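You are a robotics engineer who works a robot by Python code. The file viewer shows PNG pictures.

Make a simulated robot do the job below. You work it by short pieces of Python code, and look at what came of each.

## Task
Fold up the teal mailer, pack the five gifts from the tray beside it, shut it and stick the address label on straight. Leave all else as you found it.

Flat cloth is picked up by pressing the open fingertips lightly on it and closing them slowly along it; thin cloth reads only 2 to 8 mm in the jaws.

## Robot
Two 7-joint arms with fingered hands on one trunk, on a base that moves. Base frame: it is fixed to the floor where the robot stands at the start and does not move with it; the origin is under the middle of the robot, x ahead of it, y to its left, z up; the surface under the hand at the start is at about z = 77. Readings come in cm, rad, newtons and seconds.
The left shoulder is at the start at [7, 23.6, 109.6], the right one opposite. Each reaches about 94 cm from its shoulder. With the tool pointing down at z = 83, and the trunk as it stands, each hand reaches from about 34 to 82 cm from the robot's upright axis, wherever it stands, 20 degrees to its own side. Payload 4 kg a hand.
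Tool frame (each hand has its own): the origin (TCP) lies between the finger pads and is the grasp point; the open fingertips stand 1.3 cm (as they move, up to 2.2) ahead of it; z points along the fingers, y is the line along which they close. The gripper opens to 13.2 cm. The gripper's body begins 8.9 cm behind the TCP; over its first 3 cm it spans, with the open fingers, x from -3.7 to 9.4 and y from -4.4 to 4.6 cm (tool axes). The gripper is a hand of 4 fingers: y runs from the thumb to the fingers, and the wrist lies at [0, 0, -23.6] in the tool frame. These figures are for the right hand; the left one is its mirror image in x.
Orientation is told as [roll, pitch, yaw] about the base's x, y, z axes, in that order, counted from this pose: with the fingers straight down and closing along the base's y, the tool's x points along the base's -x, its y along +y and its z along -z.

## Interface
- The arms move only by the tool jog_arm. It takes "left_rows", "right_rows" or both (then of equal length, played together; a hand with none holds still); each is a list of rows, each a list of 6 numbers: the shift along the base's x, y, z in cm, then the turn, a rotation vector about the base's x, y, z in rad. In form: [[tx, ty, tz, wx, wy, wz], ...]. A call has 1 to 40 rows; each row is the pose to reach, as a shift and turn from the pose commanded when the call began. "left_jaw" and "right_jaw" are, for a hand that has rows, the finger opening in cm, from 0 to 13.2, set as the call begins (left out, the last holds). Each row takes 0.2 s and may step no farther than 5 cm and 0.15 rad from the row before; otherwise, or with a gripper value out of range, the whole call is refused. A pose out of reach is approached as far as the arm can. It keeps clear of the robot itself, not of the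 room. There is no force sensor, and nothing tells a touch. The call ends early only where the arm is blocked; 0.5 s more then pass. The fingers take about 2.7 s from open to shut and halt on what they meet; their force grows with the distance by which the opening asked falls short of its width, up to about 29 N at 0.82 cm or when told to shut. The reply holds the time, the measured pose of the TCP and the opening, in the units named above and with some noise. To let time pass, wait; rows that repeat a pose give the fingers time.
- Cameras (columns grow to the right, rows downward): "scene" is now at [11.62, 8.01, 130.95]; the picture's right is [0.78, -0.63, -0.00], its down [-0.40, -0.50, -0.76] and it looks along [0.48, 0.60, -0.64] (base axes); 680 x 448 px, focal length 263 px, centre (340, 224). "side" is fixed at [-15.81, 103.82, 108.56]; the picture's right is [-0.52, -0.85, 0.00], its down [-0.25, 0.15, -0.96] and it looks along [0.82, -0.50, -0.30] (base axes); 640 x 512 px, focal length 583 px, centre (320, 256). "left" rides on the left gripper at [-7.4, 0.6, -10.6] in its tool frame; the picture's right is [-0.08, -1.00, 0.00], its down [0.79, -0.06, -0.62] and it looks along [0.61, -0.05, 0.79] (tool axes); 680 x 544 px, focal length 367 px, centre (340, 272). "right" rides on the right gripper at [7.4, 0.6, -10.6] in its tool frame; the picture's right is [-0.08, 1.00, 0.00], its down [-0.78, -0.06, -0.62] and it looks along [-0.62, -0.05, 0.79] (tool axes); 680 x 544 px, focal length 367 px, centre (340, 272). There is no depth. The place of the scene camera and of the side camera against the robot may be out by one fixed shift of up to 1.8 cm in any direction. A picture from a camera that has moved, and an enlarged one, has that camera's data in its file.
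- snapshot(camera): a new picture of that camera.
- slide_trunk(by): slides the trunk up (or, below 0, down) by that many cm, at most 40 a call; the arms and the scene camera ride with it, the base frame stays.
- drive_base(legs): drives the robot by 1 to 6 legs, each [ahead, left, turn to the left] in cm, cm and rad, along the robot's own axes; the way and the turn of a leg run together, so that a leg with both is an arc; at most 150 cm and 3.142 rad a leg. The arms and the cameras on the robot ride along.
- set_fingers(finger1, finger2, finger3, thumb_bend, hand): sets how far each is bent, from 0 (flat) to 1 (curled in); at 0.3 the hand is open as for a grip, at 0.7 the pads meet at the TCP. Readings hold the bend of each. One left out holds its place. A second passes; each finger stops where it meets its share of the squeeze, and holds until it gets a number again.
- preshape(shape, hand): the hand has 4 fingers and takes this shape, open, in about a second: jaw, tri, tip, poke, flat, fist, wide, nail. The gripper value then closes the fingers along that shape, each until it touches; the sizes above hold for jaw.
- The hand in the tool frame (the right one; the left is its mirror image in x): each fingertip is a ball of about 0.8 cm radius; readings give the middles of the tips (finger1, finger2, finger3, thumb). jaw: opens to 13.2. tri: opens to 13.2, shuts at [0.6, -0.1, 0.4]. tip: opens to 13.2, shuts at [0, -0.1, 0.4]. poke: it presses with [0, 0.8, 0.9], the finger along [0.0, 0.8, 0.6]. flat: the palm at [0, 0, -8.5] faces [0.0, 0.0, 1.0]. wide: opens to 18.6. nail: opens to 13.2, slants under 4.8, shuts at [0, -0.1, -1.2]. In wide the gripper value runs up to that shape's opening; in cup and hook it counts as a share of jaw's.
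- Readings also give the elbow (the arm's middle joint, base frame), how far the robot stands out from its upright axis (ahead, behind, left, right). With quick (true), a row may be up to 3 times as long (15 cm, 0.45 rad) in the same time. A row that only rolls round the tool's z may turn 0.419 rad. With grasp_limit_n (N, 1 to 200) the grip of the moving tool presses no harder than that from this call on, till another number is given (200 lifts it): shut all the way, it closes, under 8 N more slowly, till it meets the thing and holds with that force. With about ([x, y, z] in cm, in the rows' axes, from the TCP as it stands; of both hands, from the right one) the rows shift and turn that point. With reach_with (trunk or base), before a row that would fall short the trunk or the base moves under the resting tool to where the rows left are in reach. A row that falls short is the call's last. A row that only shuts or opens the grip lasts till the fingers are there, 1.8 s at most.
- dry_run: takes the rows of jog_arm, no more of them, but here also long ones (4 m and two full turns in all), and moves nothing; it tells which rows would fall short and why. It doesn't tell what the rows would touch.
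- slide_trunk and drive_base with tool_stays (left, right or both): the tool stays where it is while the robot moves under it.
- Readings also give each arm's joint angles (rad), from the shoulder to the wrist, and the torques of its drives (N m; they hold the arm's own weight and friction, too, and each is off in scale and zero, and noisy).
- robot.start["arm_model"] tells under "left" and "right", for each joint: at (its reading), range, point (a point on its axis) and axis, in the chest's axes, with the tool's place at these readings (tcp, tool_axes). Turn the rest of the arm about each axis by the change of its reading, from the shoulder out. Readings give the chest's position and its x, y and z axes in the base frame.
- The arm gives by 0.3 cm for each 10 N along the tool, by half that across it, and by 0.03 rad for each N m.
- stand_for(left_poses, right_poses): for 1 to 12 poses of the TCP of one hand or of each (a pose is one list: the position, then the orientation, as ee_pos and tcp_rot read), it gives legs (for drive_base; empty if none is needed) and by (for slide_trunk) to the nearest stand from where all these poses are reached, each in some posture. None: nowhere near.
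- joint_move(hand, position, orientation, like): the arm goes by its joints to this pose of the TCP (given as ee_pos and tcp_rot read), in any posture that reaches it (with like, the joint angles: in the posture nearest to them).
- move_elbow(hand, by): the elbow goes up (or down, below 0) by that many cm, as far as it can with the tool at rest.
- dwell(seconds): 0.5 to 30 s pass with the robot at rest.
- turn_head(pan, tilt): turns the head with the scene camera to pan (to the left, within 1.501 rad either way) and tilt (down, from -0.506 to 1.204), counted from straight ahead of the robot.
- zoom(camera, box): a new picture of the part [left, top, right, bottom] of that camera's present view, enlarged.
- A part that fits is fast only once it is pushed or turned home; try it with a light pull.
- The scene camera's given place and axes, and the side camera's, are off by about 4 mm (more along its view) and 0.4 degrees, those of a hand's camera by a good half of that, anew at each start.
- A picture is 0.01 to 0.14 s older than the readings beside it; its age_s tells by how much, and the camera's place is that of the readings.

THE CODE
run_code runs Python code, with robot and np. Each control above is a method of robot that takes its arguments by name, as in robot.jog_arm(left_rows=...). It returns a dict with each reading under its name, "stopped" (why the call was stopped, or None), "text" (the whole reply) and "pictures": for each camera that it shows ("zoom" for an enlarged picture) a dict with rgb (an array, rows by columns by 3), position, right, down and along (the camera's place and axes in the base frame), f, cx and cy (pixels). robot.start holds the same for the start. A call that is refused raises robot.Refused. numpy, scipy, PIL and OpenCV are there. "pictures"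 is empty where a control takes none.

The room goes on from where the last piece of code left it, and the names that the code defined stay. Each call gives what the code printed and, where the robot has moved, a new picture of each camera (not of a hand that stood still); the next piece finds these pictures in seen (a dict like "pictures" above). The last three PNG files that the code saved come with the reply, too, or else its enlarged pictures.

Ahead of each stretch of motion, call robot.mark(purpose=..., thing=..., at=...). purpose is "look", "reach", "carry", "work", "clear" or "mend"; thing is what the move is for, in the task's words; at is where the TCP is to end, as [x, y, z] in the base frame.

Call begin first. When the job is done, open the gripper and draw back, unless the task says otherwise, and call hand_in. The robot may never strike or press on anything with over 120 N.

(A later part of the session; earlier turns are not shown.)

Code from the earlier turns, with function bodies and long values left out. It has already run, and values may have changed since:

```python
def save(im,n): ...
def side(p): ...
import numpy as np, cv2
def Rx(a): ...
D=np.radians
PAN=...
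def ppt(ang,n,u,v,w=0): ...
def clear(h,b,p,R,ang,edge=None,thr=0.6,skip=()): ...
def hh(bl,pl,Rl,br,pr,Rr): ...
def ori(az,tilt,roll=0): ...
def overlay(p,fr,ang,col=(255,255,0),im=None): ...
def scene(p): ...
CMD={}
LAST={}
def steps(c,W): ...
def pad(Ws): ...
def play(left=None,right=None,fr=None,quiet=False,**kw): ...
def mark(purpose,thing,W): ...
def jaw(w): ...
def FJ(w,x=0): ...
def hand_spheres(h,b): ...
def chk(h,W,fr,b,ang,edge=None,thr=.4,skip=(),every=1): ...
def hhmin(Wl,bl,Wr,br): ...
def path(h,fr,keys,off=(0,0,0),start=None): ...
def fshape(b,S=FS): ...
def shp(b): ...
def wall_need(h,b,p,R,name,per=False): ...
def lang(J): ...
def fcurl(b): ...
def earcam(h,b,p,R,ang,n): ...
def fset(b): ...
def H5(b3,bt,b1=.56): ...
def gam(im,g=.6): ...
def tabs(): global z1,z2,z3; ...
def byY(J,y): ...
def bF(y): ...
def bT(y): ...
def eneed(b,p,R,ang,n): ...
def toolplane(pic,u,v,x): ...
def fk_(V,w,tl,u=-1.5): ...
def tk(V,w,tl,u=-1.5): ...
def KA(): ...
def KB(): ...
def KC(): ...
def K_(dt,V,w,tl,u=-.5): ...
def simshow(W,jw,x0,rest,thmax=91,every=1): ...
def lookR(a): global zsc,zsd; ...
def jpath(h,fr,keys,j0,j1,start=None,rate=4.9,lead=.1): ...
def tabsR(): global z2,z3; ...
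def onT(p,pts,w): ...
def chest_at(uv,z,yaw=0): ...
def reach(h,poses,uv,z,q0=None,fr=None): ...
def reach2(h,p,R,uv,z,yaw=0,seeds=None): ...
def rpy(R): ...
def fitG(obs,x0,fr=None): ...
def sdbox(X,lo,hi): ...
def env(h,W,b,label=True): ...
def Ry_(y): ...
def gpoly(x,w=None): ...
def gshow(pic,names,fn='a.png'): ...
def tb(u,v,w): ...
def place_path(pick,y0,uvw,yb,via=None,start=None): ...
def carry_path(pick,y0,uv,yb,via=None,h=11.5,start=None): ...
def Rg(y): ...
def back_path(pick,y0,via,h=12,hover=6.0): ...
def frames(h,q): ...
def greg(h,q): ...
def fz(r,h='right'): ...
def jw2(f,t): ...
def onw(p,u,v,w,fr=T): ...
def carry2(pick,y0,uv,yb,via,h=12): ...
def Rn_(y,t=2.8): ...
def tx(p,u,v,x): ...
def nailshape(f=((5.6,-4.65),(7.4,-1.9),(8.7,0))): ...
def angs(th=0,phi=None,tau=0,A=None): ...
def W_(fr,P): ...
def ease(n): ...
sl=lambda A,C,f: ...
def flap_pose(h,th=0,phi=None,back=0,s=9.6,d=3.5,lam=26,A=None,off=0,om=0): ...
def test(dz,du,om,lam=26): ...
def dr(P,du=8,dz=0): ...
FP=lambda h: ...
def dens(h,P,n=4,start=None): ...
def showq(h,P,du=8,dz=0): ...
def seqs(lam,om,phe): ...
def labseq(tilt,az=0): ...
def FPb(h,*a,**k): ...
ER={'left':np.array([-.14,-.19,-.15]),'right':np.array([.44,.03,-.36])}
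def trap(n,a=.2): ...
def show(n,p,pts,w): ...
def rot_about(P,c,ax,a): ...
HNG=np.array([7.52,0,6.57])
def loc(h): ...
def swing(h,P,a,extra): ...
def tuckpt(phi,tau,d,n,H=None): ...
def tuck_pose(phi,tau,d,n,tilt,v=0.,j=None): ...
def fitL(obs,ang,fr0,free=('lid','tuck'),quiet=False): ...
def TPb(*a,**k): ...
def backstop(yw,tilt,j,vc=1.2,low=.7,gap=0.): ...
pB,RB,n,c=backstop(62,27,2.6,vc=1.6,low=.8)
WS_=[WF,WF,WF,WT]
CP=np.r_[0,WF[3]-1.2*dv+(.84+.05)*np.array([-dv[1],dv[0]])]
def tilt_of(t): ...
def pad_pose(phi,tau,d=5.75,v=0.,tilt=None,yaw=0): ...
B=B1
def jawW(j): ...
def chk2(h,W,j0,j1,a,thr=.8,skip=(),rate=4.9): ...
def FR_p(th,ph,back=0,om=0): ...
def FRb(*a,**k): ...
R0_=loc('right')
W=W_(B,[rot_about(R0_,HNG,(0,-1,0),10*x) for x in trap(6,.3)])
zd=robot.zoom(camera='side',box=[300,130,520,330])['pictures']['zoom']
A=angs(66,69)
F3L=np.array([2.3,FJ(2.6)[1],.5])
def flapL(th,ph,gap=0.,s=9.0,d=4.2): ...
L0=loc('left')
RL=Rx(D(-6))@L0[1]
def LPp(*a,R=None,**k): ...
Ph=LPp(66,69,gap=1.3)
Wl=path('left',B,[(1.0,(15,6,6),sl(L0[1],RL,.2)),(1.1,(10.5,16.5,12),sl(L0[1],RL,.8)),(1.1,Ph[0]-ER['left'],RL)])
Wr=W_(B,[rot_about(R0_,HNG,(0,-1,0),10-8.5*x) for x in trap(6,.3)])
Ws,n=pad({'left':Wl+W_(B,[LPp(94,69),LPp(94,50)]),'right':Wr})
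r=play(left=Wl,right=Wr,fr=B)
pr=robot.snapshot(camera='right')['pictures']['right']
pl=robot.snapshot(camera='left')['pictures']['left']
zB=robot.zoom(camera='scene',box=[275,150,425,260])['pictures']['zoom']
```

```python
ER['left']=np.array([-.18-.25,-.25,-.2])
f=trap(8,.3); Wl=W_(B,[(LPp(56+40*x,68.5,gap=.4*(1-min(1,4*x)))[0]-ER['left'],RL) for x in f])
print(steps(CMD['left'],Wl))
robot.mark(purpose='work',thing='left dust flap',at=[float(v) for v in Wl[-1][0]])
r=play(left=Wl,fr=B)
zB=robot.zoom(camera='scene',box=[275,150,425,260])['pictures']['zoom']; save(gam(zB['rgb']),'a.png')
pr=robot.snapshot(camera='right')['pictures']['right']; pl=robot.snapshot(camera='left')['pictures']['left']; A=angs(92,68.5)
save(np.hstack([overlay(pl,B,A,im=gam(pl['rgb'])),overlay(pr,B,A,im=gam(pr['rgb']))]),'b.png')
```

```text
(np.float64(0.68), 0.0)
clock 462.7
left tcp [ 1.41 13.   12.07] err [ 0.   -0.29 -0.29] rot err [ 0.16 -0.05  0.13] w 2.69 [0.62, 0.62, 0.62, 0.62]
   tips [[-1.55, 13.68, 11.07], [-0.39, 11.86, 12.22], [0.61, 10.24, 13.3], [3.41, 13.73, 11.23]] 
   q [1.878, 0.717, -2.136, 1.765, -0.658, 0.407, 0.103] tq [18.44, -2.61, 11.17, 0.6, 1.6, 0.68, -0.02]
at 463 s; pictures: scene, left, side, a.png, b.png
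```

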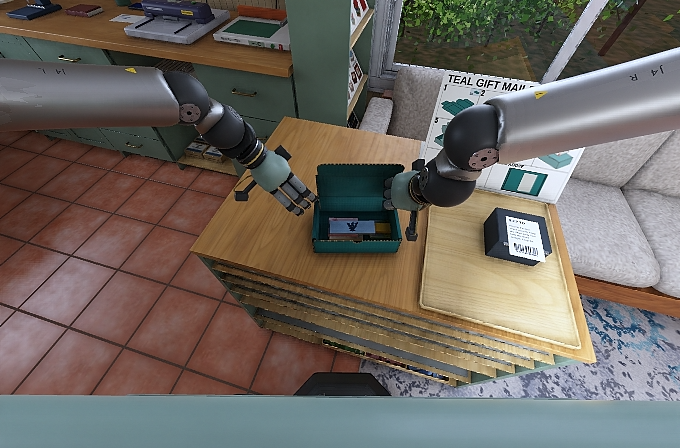

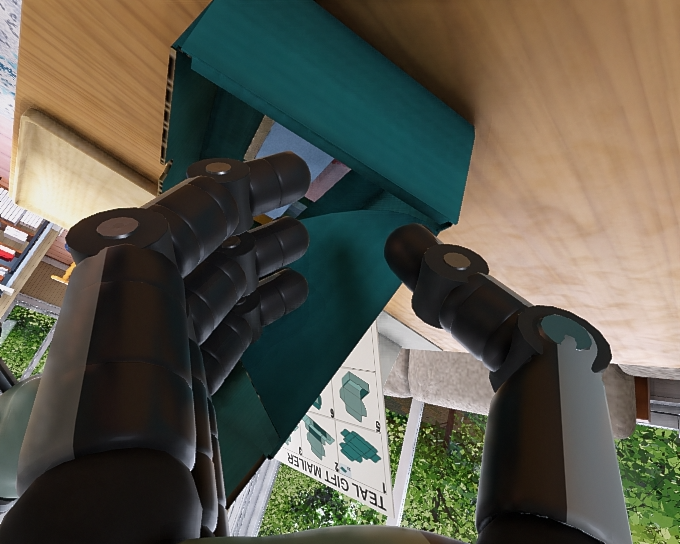

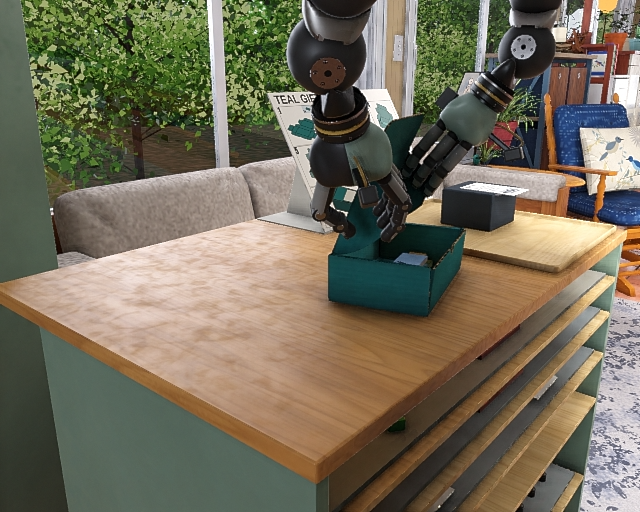

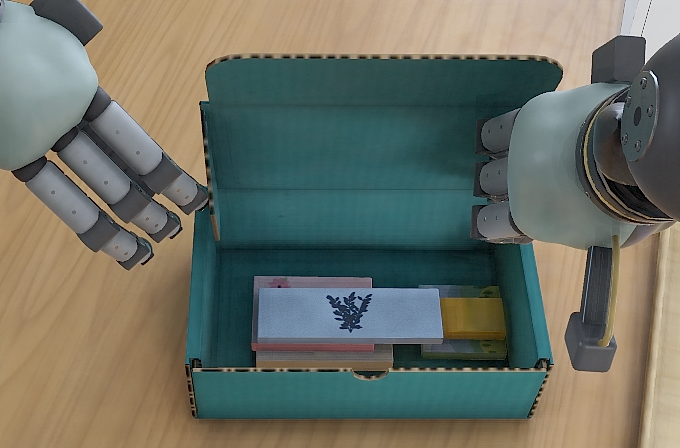

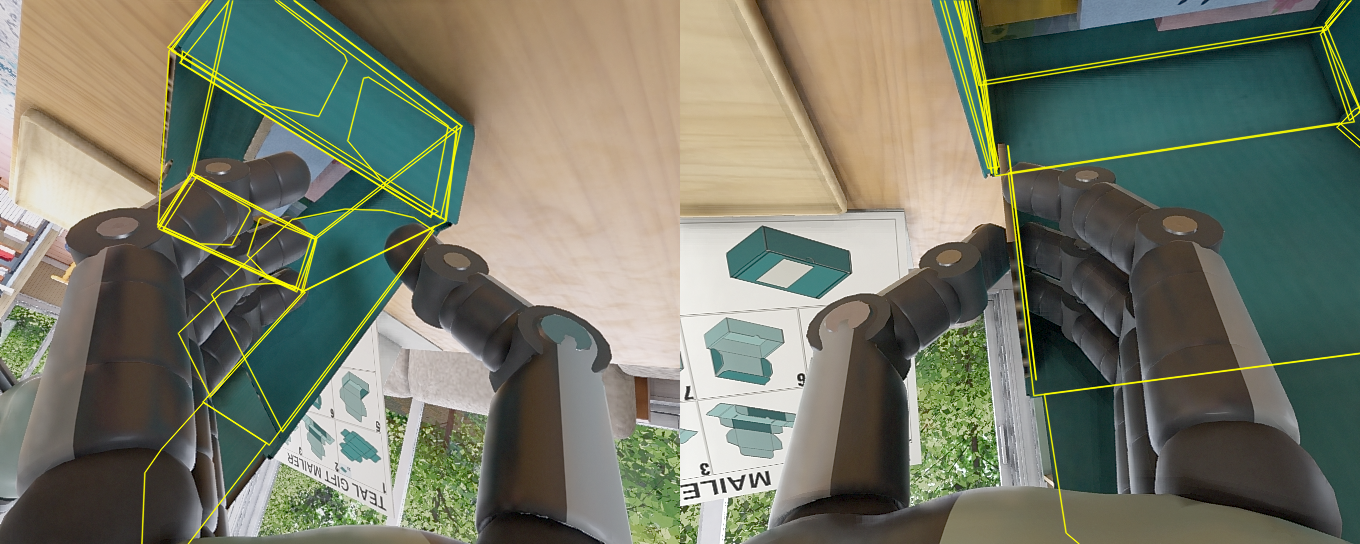

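```python
hw=ppt(A,'dR',19.3,-15.3)[2]; show('R flap low corner',pr,[(321,145)],hw); show('R wall inner top',pr,[(281,0),(314,165)],6.85); show('R wall outer',pr,[(255,0),(306,172)],6.85)
R0_=loc('right'); L0=loc('left'); A=angs(92,68.5)
cR=ppt(A,'lid',22,-9.7); aR=cR-ppt(A,'lid',23,-9.7)
print(R0_[0],rot_about(R0_,cR,aR,3.5)[0])
f=trap(10,.3); tipL=L0[0]+L0[1]@F3L
Wr=W_(B,[rot_about(rot_about(R0_,cR,aR,3.5*min(1,4*x)),HNG,(0,-1,0),24*x) for x in f])
Wl=W_(B,[(rot_about((tipL,L0[1]),HNG,(0,-1,0),24*x)[0]-L0[1]@F3L,L0[1]) for x in f])
print(clear('left',jaw(2.6),B.l(Wl[-1][0])+ER['left'],L0[1],angs(95,44.5),thr=1))
t=dr({'left':Wl,'right':Wr},0,0); print(t)
```

```text
R flap low corner [[-0.37, -9.59]]
R wall inner top [[-3.45, -10.12], [5.79, -10.39]]
R wall outer [[-3.58, -10.91], [6.37, -10.93]]
[-0.02 -9.5  14.48] [-0.   -9.24 14.49]
{'dL': ('f3T', -0.03)}
['every row is in reach']
at 463 s; pictures: scene, side
```

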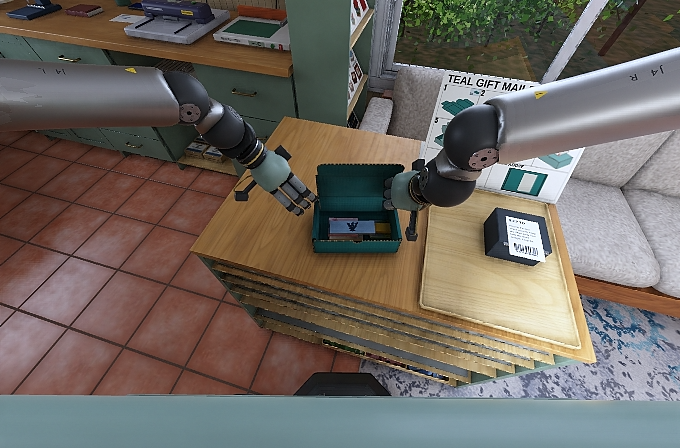

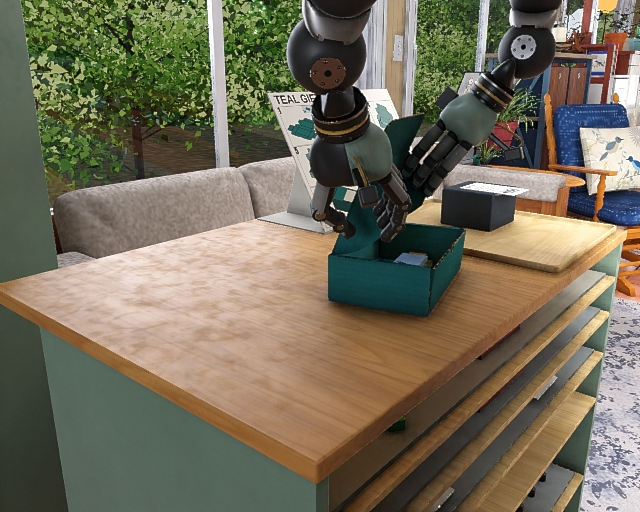

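```python
Wr=W_(B,[rot_about(rot_about(R0_,cR,aR,2.5*min(1,4*x)),HNG,(0,-1,0),24*x) for x in f])
mark('work','mailer lid',Wr)
r=play(left=Wl,right=Wr,fr=B); print(r['right_fingertips'])
pr=robot.snapshot(camera='right')['pictures']['right']; pl=robot.snapshot(camera='left')['pictures']['left']; A=angs(92,44.5)
save(np.hstack([overlay(pl,B,A,im=gam(pl['rgb'])),overlay(pr,B,A,im=gam(pr['rgb']))]),'b.png')
zd=robot.zoom(camera='side',box=[300,130,520,330])['pictures']['zoom']; save(gam(zd['rgb']),'c.png')
zB=robot.zoom(camera='scene',box=[275,160,425,270])['pictures']['zoom']; save(gam(zB['rgb']),'a.png')
```

```text
clock 465.3
left tcp [-0.83 12.98  8.72] err [ 0.02 -0.31 -0.25] rot err [ 0.01 -0.14  0.01] w 2.68 [0.62, 0.62, 0.62, 0.62]
   tips [[-3.78, 13.66, 7.71], [-2.63, 11.85, 8.87], [-1.63, 10.23, 9.96], [1.18, 13.7, 7.88]] 
   q [1.826, 0.737, -2.169, 1.82, -0.6, 0.325, 0.089] tq [18.61, -1.61, 11.06, 1.06, 1.44, 0.62, -0.08]
right tcp [-2.26 -9.18 10.42] err [ 0.32  0.14 -0.32] rot err [0.6  0.47 0.38] w 0.3 [0.72, 0.71, 0.72, 0.69]
   tips [[-3.25, -8.46, 8.43], [-1.85, -8.65, 10.26], [-0.73, -8.88, 12.26], [-2.08, -10.21, 10.22]] 
   q [1.88, -0.099, -2.602, 2.286, -1.456, -1.201, 2.812] tq [14.72, 0.61, -7.55, -1.28, -1.14, -0.11, 0.13]
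[[2.28, 0.49, 0.19], [-0.02, 0.51, 0.47], [-2.32, 0.51, 0.42], [-0.02, -1.05, 0.2]]
at 465 s; pictures: scene, right, left, side, b.png, c.png, a.png
```

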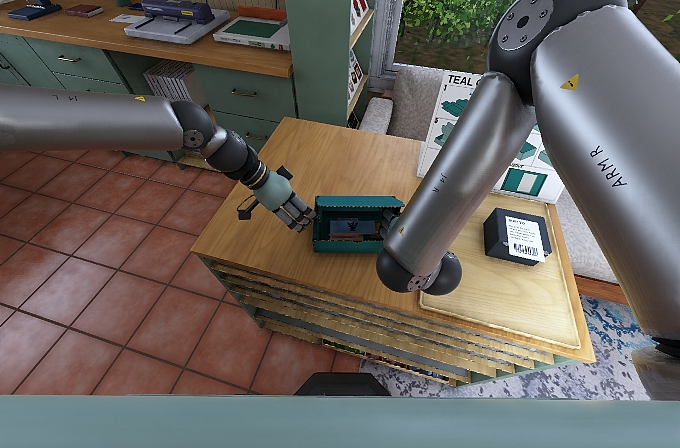

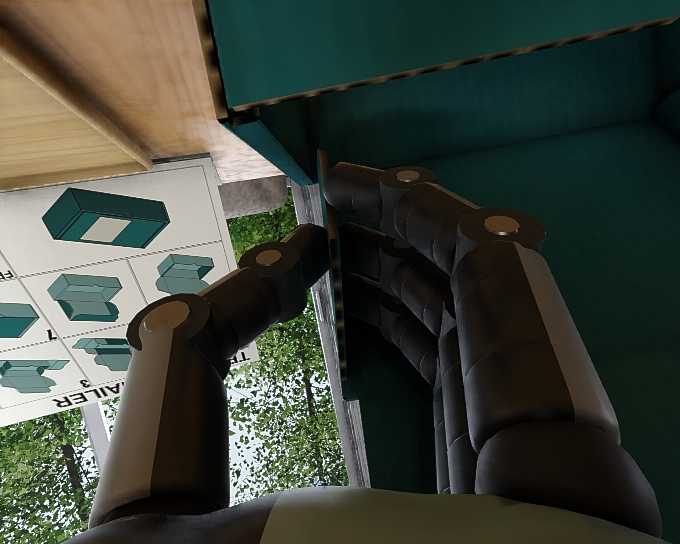

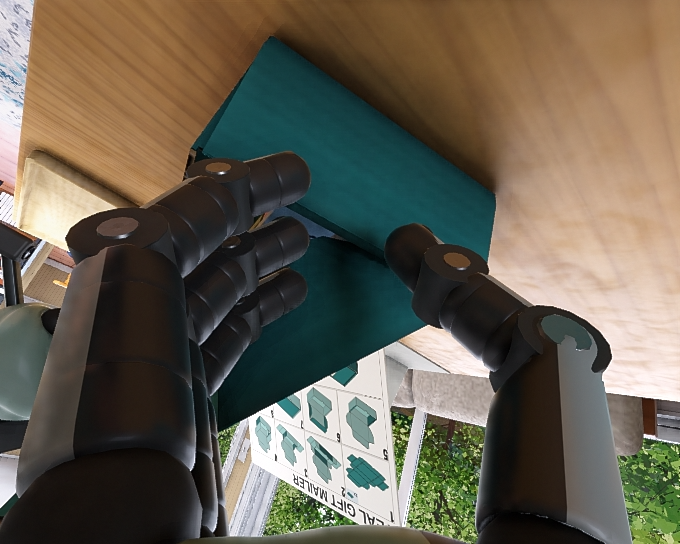

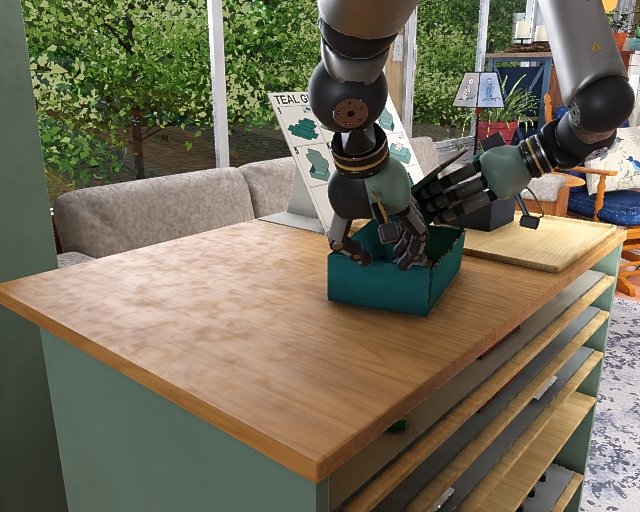

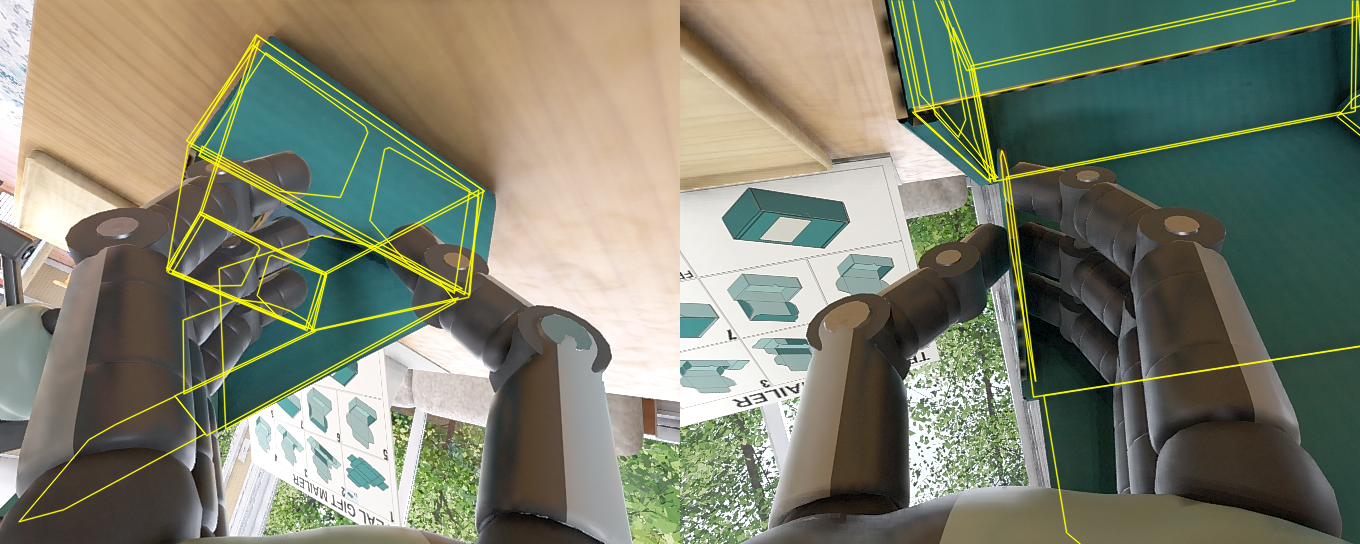

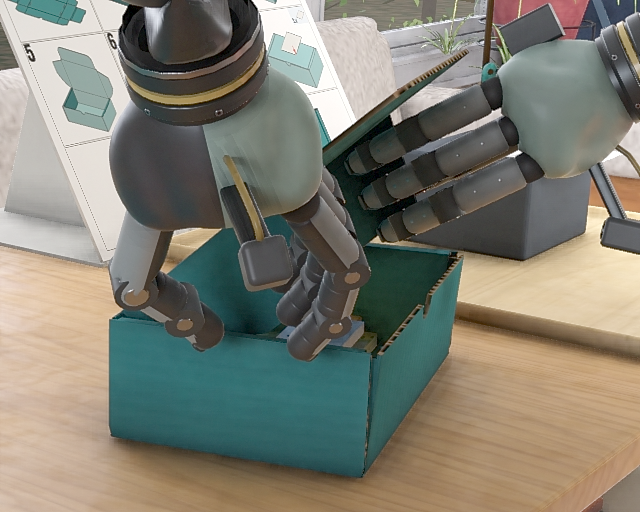

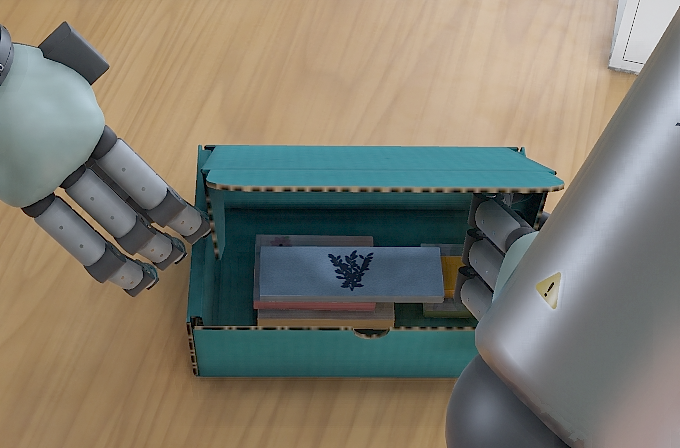

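```python
import inspect
print(loc('left')); print(loc('right')); print(ER)
print(RL); print(RB, pB); print(F3L)
ps={c:robot.snapshot(camera=c)['pictures'][c] for c in ['scene','side','left','right']}
from PIL import Image
for c in ['scene','side','left']:
    Image.fromarray(ps[c]['rgb']).save(f'/workdir/cur_{c}.png')
```

```text
(array([-0.85, 13.28,  8.97]), array([[ 0.47, -0.88, -0.  ],
       [-0.74, -0.39, -0.54],
       [ 0.48,  0.26, -0.84]]))
(array([-2.58, -9.32, 10.74]), array([[-0.5 ,  0.01,  0.87],
       [ 0.09,  0.99,  0.05],
       [-0.86,  0.1 , -0.5 ]]))
{'left': array([-0.43, -0.25, -0.2 ]), 'right': array([ 0.29, -0.02, -0.41])}
[[ 0.47 -0.88 -0.  ]
 [-0.74 -0.39 -0.54]
 [ 0.48  0.26 -0.84]]
[[ 0.47 -0.88  0.  ]
 [-0.79 -0.42 -0.45]
 [ 0.4   0.21 -0.89]] [13.62 -0.59  2.53]
[2.3  2.05 0.5 ]
at 465 s; pictures: cur_scene.png, cur_side.png, cur_left.png
```

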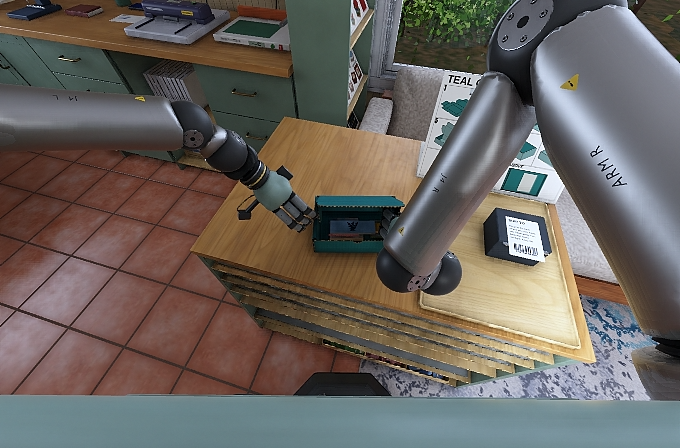

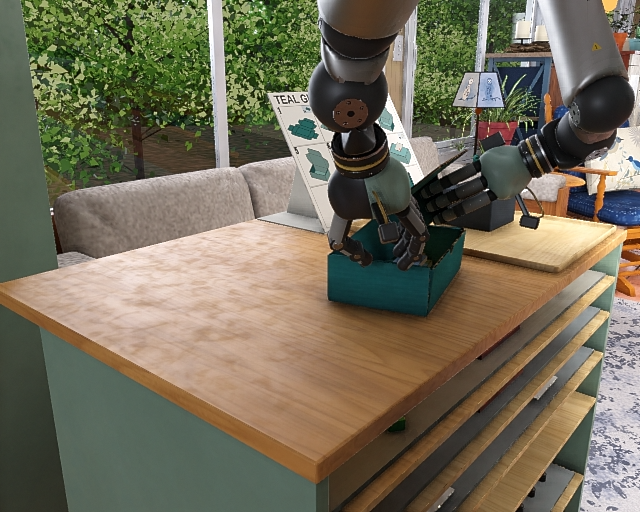

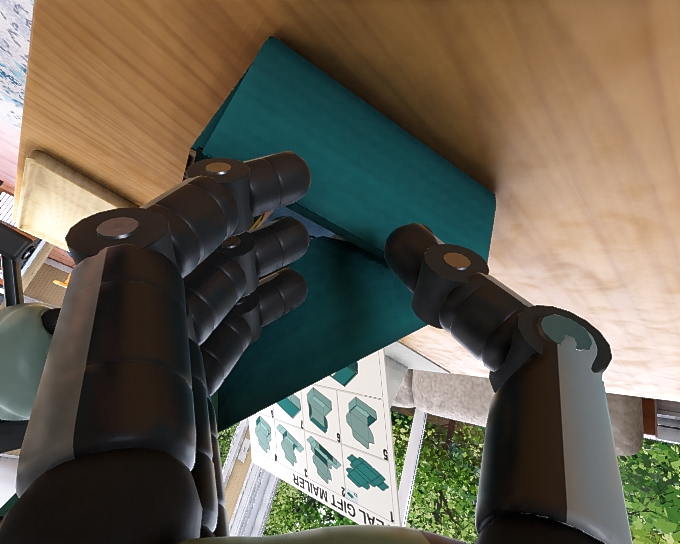

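```python
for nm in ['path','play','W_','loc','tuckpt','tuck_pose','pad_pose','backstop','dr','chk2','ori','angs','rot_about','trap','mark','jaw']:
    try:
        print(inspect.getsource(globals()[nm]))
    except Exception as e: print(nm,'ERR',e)
z=robot.zoom(camera='side',box=[300,120,560,330]); 
z2=robot.zoom(camera='scene',box=[270,170,440,280]); 
```

```text
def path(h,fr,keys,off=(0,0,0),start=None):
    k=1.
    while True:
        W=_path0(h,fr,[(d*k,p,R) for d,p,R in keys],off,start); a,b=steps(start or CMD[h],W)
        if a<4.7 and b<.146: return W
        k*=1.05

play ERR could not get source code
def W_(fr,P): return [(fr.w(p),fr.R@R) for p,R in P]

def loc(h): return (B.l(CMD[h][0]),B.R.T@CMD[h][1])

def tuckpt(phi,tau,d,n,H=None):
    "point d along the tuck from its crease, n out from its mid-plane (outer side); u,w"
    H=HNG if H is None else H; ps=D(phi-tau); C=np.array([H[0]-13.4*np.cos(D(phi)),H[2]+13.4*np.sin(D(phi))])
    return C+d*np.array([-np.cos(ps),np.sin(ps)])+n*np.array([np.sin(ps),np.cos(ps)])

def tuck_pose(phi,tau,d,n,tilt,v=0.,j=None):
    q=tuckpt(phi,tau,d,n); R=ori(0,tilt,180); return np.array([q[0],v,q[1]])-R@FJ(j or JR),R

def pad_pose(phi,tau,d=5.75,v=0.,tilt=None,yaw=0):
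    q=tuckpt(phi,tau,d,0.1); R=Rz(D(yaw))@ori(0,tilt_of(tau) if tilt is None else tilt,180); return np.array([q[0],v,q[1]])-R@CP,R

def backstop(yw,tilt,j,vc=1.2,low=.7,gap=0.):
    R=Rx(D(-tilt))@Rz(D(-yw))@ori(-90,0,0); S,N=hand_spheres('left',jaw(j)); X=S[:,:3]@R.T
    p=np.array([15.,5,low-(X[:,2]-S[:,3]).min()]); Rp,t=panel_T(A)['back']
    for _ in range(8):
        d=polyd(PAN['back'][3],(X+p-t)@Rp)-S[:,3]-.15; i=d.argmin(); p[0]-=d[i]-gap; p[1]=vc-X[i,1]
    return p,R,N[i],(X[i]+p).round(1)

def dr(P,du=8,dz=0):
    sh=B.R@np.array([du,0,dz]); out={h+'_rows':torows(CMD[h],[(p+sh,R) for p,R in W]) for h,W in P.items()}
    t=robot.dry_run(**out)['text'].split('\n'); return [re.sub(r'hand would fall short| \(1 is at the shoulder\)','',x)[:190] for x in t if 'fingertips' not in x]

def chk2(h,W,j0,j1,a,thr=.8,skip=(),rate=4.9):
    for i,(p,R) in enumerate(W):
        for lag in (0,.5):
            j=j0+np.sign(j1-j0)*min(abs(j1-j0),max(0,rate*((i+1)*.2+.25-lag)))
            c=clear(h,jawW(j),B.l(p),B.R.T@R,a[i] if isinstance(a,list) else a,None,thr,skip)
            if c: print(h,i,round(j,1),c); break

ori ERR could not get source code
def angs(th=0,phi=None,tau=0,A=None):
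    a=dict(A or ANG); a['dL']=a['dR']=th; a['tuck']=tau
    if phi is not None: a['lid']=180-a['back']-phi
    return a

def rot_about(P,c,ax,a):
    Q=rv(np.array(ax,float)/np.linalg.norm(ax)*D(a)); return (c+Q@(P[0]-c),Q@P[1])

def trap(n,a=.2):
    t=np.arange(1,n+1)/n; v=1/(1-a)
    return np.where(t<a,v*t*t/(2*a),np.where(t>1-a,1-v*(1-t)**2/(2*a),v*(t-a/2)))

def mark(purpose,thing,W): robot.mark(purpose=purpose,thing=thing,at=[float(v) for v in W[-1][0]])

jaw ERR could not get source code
at 465 s; pictures: 799_zoom.png, 800_zoom.png
```

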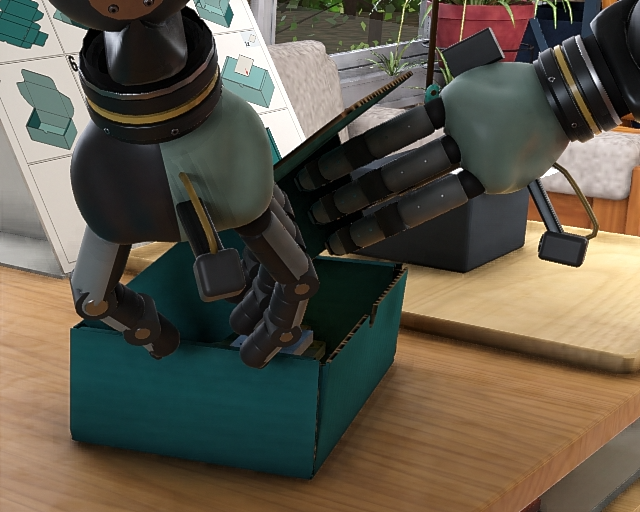

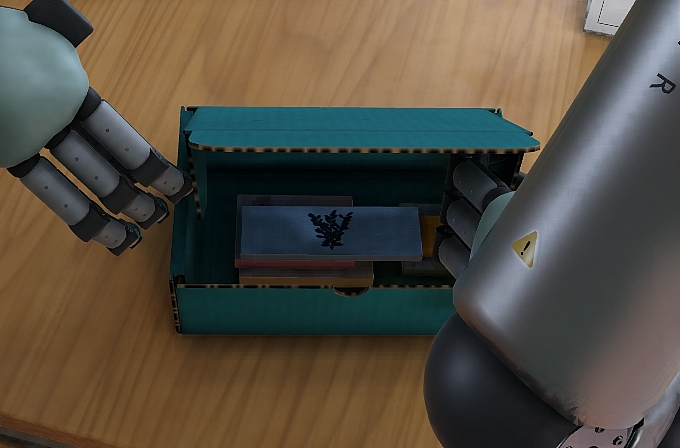

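```python
import re
src=''.join(open(f'/workdir/lib{i}.py').read() for i in range(3))
print('CP',CP,'WS_',WS_,[ (t,tilt_of(t)) for t in (0,20,40,60,80,100)])
for t in (0,25,50,75,100):
    p,R=pad_pose(45,t,v=-2.3); print(t,p.round(1),R[:,2].round(2),tuckpt(45,t,5.75,0).round(2))
print({k:np.round(np.array(PAN[k][3]),2).tolist() for k in ('lid','tuck','dL')})
F1L=np.array([-2.3,2.05,.5])
def lpress(phi,s=18.,n=1.05,v=4.,R=RL):
    q=tuckpt(phi,0,s-13.4,n); return np.array([q[0],v,q[1]])-R@F1L,R
for ph in (46,44.5,30,15,3):
    p,R=lpress(ph); print(ph,p.round(2),clear('left',jaw(2.6),p,R,angs(92,ph,0,A),None,1.0))
r=LAST['r']; print(r['text'])
```

```text
CP [ 0.    8.86 -1.69] WS_ [array([[ 3.  , -9.3 ],
       [ 6.85, -5.72],
       [ 8.98, -3.17],
       [10.25, -1.15]]), array([[ 3.  , -9.3 ],
       [ 6.85, -5.72],
       [ 8.98, -3.17],
       [10.25, -1.15]]), array([[ 3.  , -9.3 ],
       [ 6.85, -5.72],
       [ 8.98, -3.17],
       [10.25, -1.15]]), array([[ -3.1,  -9.3],
       [ -6.6,  -5.2],
       [ -8.9,  -3. ],
       [-10.4,  -1.3]])] [(0, np.float64(-14.0)), (20, np.float64(-8.222222222222223)), (40, np.float64(-2.4444444444444464)), (60, np.float64(3.0)), (80, np.float64(8.8)), (100, np.float64(16.0))]
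0 [ 2.2 -2.3 16.4] [-0.24  0.   -0.97] [-6.02 20.11]
25 [ 1.3 -2.3 15.4] [-0.12  0.   -0.99] [-7.36 18.01]
50 [ 1.2 -2.3 14. ] [ 0.01  0.   -1.  ] [-7.68 15.54]
75 [ 2.  -2.3 12.7] [ 0.12  0.   -0.99] [-6.93 13.17]
100 [ 3.6 -2.3 12.2] [ 0.28  0.   -0.96] [-5.25 11.34]
{'lid': [[13.35, -9.7], [13.35, 9.7], [26.75, 9.7], [26.75, -9.7]], 'tuck': [[26.75, -9.3], [26.75, 9.3], [31.0, 9.2], [32.5, 7.5], [32.5, -7.5], [31.0, -9.2]], 'dL': [[13.5, 9.7], [13.9, 11.0], [15.1, 12.5], [16.8, 13.95], [19.3, 15.3], [24.15, 15.3], [26.1, 9.7]]}
46 [-1.34  3.37 21.25] {'tuck': ('f1T', 0.1)}
44.5 [-1.7   3.37 20.94] {'tuck': ('f1T', 0.1)}
30 [-4.66  3.37 17.48] {'tuck': ('f1T', 0.1)}
15 [-6.71  3.37 13.25] {'tuck': ('f1T', 0.1)}
3 [-7.51  3.37  9.56] {'lid': ('thT', 0.49), 'tuck': ('f1T', 0.1)}
clock: 465.3
left_ee_pos: [40.37, 60.82, 85.72]
left_tcp_rot: [0.293, 0.503, 2.748]
left_width: 2.68
left_shape: wide
left_bend: [0.62, 0.62, 0.62, 0.62]
left_fingertips: [[-2.37, 2.09, 0.47], [0.07, 2.07, 0.49], [2.26, 2.1, 0.46], [-0.01, -2.27, 0.31]]
left_joint angles: [1.826, 0.737, -2.169, 1.82, -0.6, 0.325, 0.089]
left_joint torques: [18.61, -1.61, 11.06, 1.06, 1.44, 0.62, -0.08]
left_elbow: [5.84, 77.98, 124.56]
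right_ee_pos: [52.02, 41.92, 87.42]
right_tcp_rot: [0.225, -1.029, 0.424]
right_width: 0.3
right_shape: wide
right_bend: [0.72, 0.71, 0.72, 0.69]
right_fingertips: [[2.28, 0.49, 0.19], [-0.02, 0.51, 0.47], [-2.32, 0.51, 0.42], [-0.02, -1.05, 0.2]]
right_joint angles: [1.88, -0.099, -2.602, 2.286, -1.456, -1.201, 2.812]
right_joint torques: [14.72, 0.61, -7.55, -1.28, -1.14, -0.11, 0.13]
right_elbow: [46.52, 28.76, 127.47]
left joints allow a turn about the tool's z of: [3.142, -3.142]
right joints allow a turn about the tool's z of: [0.175, -5.76]
trunk travel left (down, up): [-67.3, 26.7]
robot x, y, heading: [2.59, 21.84, 0.589]
stands out: [59.6, 28.8, 55.6, 28.7]
chest position: [1.6, 23.77, 119.76]
chest axes: [[0.8296, 0.5583, -0.0033], [-0.5583, 0.8294, -0.019], [-0.0078, 0.0176, 0.9998]]
head pan, tilt: [-0.002, 0.948]
at 465 s; pictures: none, as the robot has not moved
```

```python
EL=np.array([-.05,-.27,-.22]); ERr=np.array([.3,0,-.35])
pl,Rl=loc('left'); pr,Rr=loc('right')
a44=angs(92,44.5,0,A)
p1,_=lpress(44.5,n=3.2,v=5.5); p2,_=lpress(44.5,n=.95)
WL1=path('left',B,[(.6,pl+[-.2,1.6,2.2],RL),(1.0,np.array([-.6,12.3,19.5]),RL),(.7,p1-EL,RL),(.8,p2-EL,RL)])
print(len(WL1))
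for i,(p,R) in enumerate(WL1):
    print(i,B.l(p).round(1),clear('left',jaw(2.6),B.l(p)+EL,B.R.T@R,a44,None,1.2))
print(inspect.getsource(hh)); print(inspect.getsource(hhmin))
print(dr({'left':WL1},0,0))
```

```text
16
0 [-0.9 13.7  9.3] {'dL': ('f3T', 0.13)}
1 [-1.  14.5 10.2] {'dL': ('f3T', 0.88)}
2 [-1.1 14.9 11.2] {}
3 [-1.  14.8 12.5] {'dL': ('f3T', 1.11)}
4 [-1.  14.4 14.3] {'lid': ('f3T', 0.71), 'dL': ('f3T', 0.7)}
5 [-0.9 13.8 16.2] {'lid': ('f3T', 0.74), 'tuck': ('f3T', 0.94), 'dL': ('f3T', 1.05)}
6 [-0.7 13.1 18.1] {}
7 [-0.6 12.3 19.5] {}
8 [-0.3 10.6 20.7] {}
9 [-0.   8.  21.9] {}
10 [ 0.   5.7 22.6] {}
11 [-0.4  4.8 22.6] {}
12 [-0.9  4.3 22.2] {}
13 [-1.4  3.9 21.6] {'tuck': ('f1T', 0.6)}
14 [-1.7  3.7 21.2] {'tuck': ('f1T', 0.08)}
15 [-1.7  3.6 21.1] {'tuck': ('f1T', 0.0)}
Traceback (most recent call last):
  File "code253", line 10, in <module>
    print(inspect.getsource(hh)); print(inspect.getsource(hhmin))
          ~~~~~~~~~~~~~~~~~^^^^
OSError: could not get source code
at 465 s; pictures: none, as the robot has not moved
```

```python
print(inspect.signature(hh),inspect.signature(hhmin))
for nm in ['hh','hhmin','env']:
    m=re.search(r'^def '+nm+r'\(.*?(?=^\S)',src+'\nX',re.S|re.M); print(m.group(0) if m else nm+' none')
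WL1=path('left',B,[(.6,pl+[-.2,2.0,2.2],RL),(.9,np.array([-.6,13.2,19.5]),RL),(.7,p1-EL,RL),(.8,p2-EL,RL)])
for i,(p,R) in enumerate(WL1):
    c=clear('left',jaw(2.6),B.l(p)+EL,B.R.T@R,a44,None,1.2)
    if c: print(i,B.l(p).round(1),c)
print(dr({'left':WL1},0,0))
def gap2(PL,jl,PR,jr):
    S,N=hand_spheres('left',jl); S2,N2=hand_spheres('right',jr)
    X=S[:,:3]@PL[1].T+PL[0]; Y=S2[:,:3]@PR[1].T+PR[0]
    d=np.linalg.norm(X[:,None]-Y[None],axis=2)-S[:,3][:,None]-S2[:,3][None]; i,j=np.unravel_index(d.argmin(),d.shape); return round(float(d[i,j]),1),N[i],N2[j]
print(min(gap2(w,jaw(2.6),CMD['right'],jaw(.3)) for w in WL1))
```

```text
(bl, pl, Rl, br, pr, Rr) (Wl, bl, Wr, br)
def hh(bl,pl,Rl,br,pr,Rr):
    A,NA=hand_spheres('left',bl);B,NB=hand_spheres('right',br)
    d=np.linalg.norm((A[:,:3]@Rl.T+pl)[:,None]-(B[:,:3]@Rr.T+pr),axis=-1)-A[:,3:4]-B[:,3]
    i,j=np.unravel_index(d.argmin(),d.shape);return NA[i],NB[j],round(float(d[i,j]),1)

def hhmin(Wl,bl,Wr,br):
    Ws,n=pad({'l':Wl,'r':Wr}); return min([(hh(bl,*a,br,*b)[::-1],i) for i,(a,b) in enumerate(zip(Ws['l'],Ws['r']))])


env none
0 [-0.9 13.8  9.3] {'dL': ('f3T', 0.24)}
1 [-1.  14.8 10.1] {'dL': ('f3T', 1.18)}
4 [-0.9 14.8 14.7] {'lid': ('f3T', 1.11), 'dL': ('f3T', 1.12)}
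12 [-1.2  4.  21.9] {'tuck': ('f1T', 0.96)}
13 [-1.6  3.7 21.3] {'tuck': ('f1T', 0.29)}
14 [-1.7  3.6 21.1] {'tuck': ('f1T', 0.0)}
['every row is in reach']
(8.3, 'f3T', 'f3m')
at 465 s; pictures: scene, side
```

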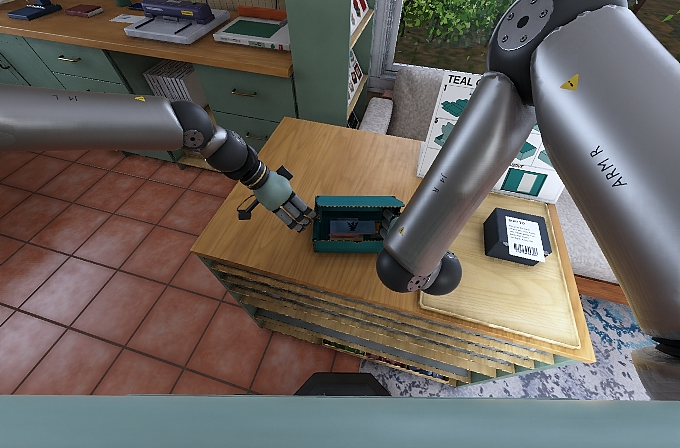

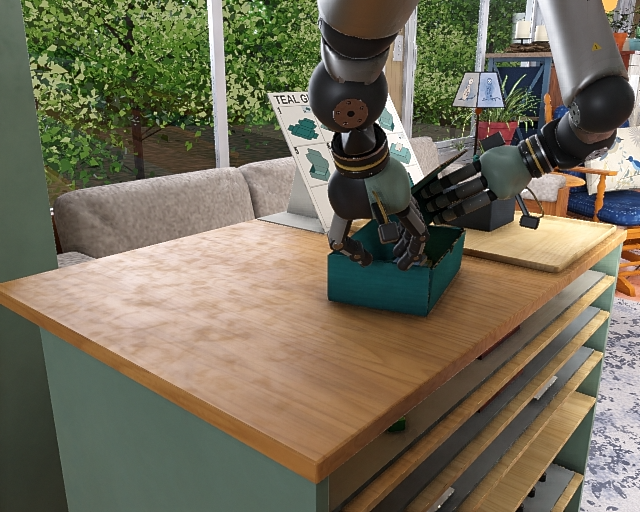

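```python
mark('reach','teal mailer lid',WL1)
r=play(left=WL1,fr=B)
z=robot.zoom(camera='side',box=[300,80,560,330]); 
z2=robot.zoom(camera='scene',box=[260,150,440,280]); 
```

```text
clock 468.6
left tcp [-1.75  3.38 21.02] err [-0.03 -0.26 -0.07] rot err [ 0.01 -0.14  0.07] w 2.63 [0.62, 0.62, 0.62, 0.62]
   tips [[-4.7, 4.06, 20.01], [-3.55, 2.25, 21.17], [-2.55, 0.53, 22.1], [0.25, 4.11, 20.18]] 
   q [1.991, 0.572, -1.991, 1.862, -0.712, 0.389, 0.393] tq [17.81, -0.65, 10.75, -0.39, 1.21, 0.02, -0.05]
at 469 s; pictures: scene, left, side, 804_zoom.png, 805_zoom.png
```

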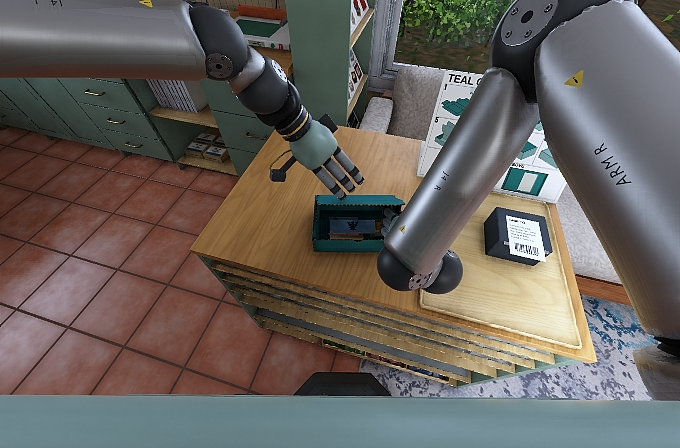

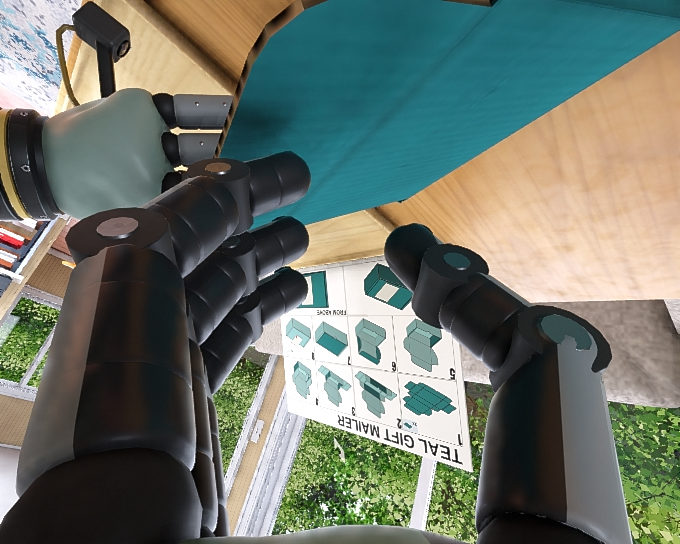

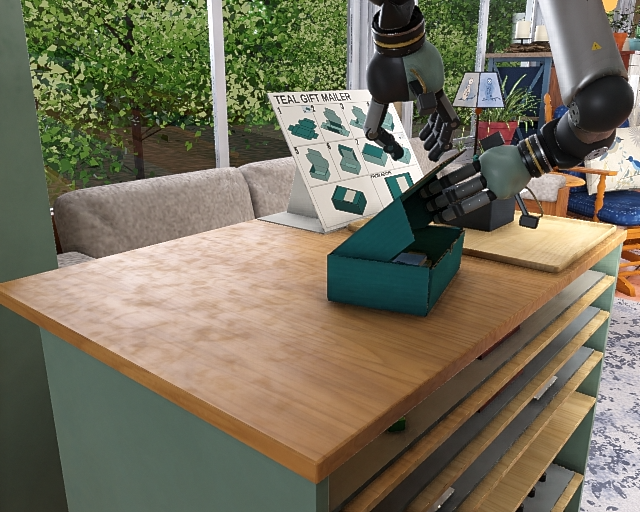

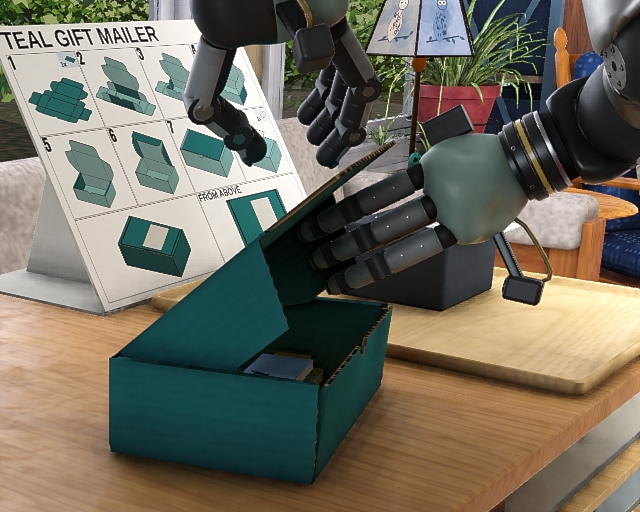

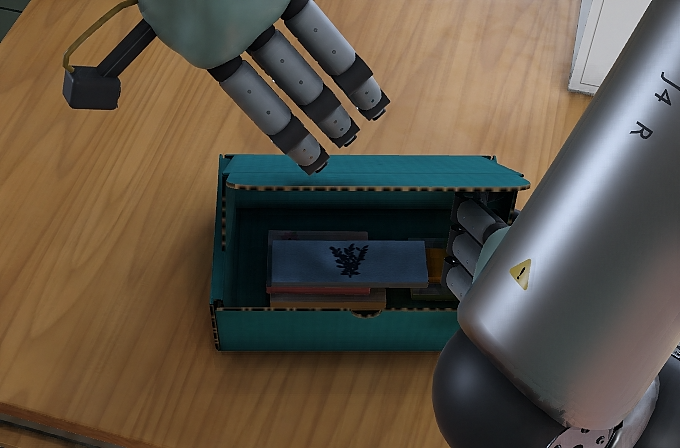

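```python
zs=side(z['pictures']['zoom']); zc=scene(z2['pictures']['zoom'])
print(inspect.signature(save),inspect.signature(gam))
im=overlay(zs,B,a44); 
im2=overlay(zc,B,a44)
im3=overlay(seen['left'],B,a44)
print(type(im))
for n,i in (('o1',im),('o2',im2),('o3',im3)):
    (i if hasattr(i,'save') else Image.fromarray(i)).save(f'/workdir/{n}.png')
```

```text
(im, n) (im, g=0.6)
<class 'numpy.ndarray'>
at 469 s; pictures: o1.png, o2.png, o3.png
```

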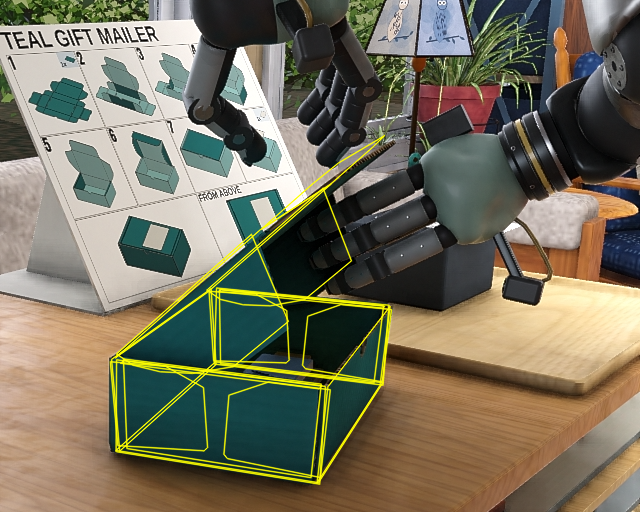

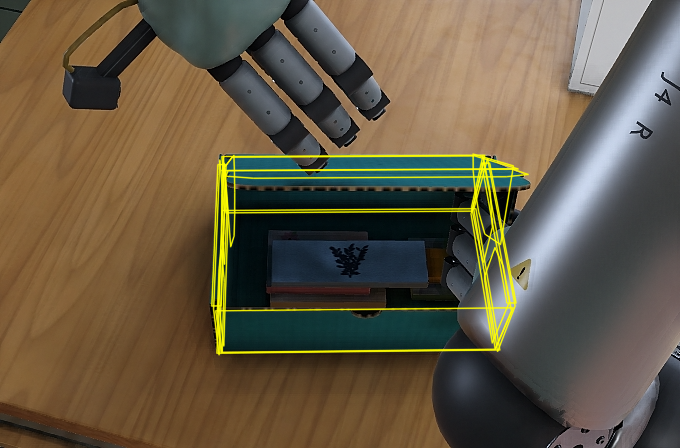

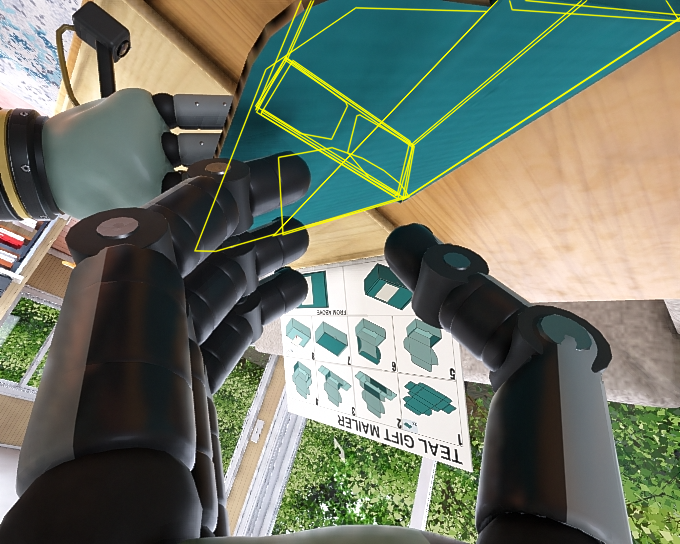

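```python
pr,Rr=loc('right'); pl,_=loc('left')
RP0=ori(0,-10,180)
q1=pr-4.2*Rr[:,2]; q2=q1+[0,-6.5,1.6]; q3=np.array([-5.,-21,25])
WR=W_(B,[(pr,Rr)]*2)
WR+=path('right',B,[(.7,q1,Rr),(.7,q2,sl(Rr,RP0,.08)),(2.6,q3,RP0)],start=WR[-1])
print(len(WR))
n0=9
fs=trap(12,.25); phs=44.5+(3.0-44.5)*fs
WL=W_(B,[(pl,RL)]*n0+[(lpress(ph,s=17.8,n=.95)[0]-EL,RL) for ph in phs])
al=[angs(92,46,5,A)]*(n0+1)+[angs(92,ph+1.5,5,A) for ph in phs]+[angs(92,4.5,5,A)]*20
for i,(p,R) in enumerate(WR):
    c=clear('right',jaw(2.6),B.l(p)+ERr,B.R.T@R,al[i],None,1.0)
    if c: print(i,B.l(p).round(1),c)
print(hhmin(WL,jaw(2.6),WR,jaw(2.6)))
Ws,n=pad({'left':WL,'right':WR}); print(n,dr(Ws,0,0))
```

```text
29
0 [-2.6 -9.3 10.7] {'lid': ('f3T', 0.95)}
1 [-2.6 -9.3 10.7] {'lid': ('f3T', 0.95)}
2 [-2.9 -9.2 10.9] {'dR': ('thT', 0.95)}
3 [-3.8 -9.1 11.4] {'dR': ('thT', 0.83)}
4 [-4.9 -9.1 11.9] {'dR': ('thT', 0.88)}
((7.8, 'f3m', 'f3T'), 2)
29 ['right : row 4, 5, 6, 7, 8, 9, 10, 11, 12, 13, 14, 15, 16, 17, 18, 19, 20, 21, 22, 23, 24, 25, 26, 27, 28, 29 (row 4: joint 3, 5 at its end; short by 1.0 cm and 0.017 rad; another posture of ']
at 469 s; pictures: scene, side
```

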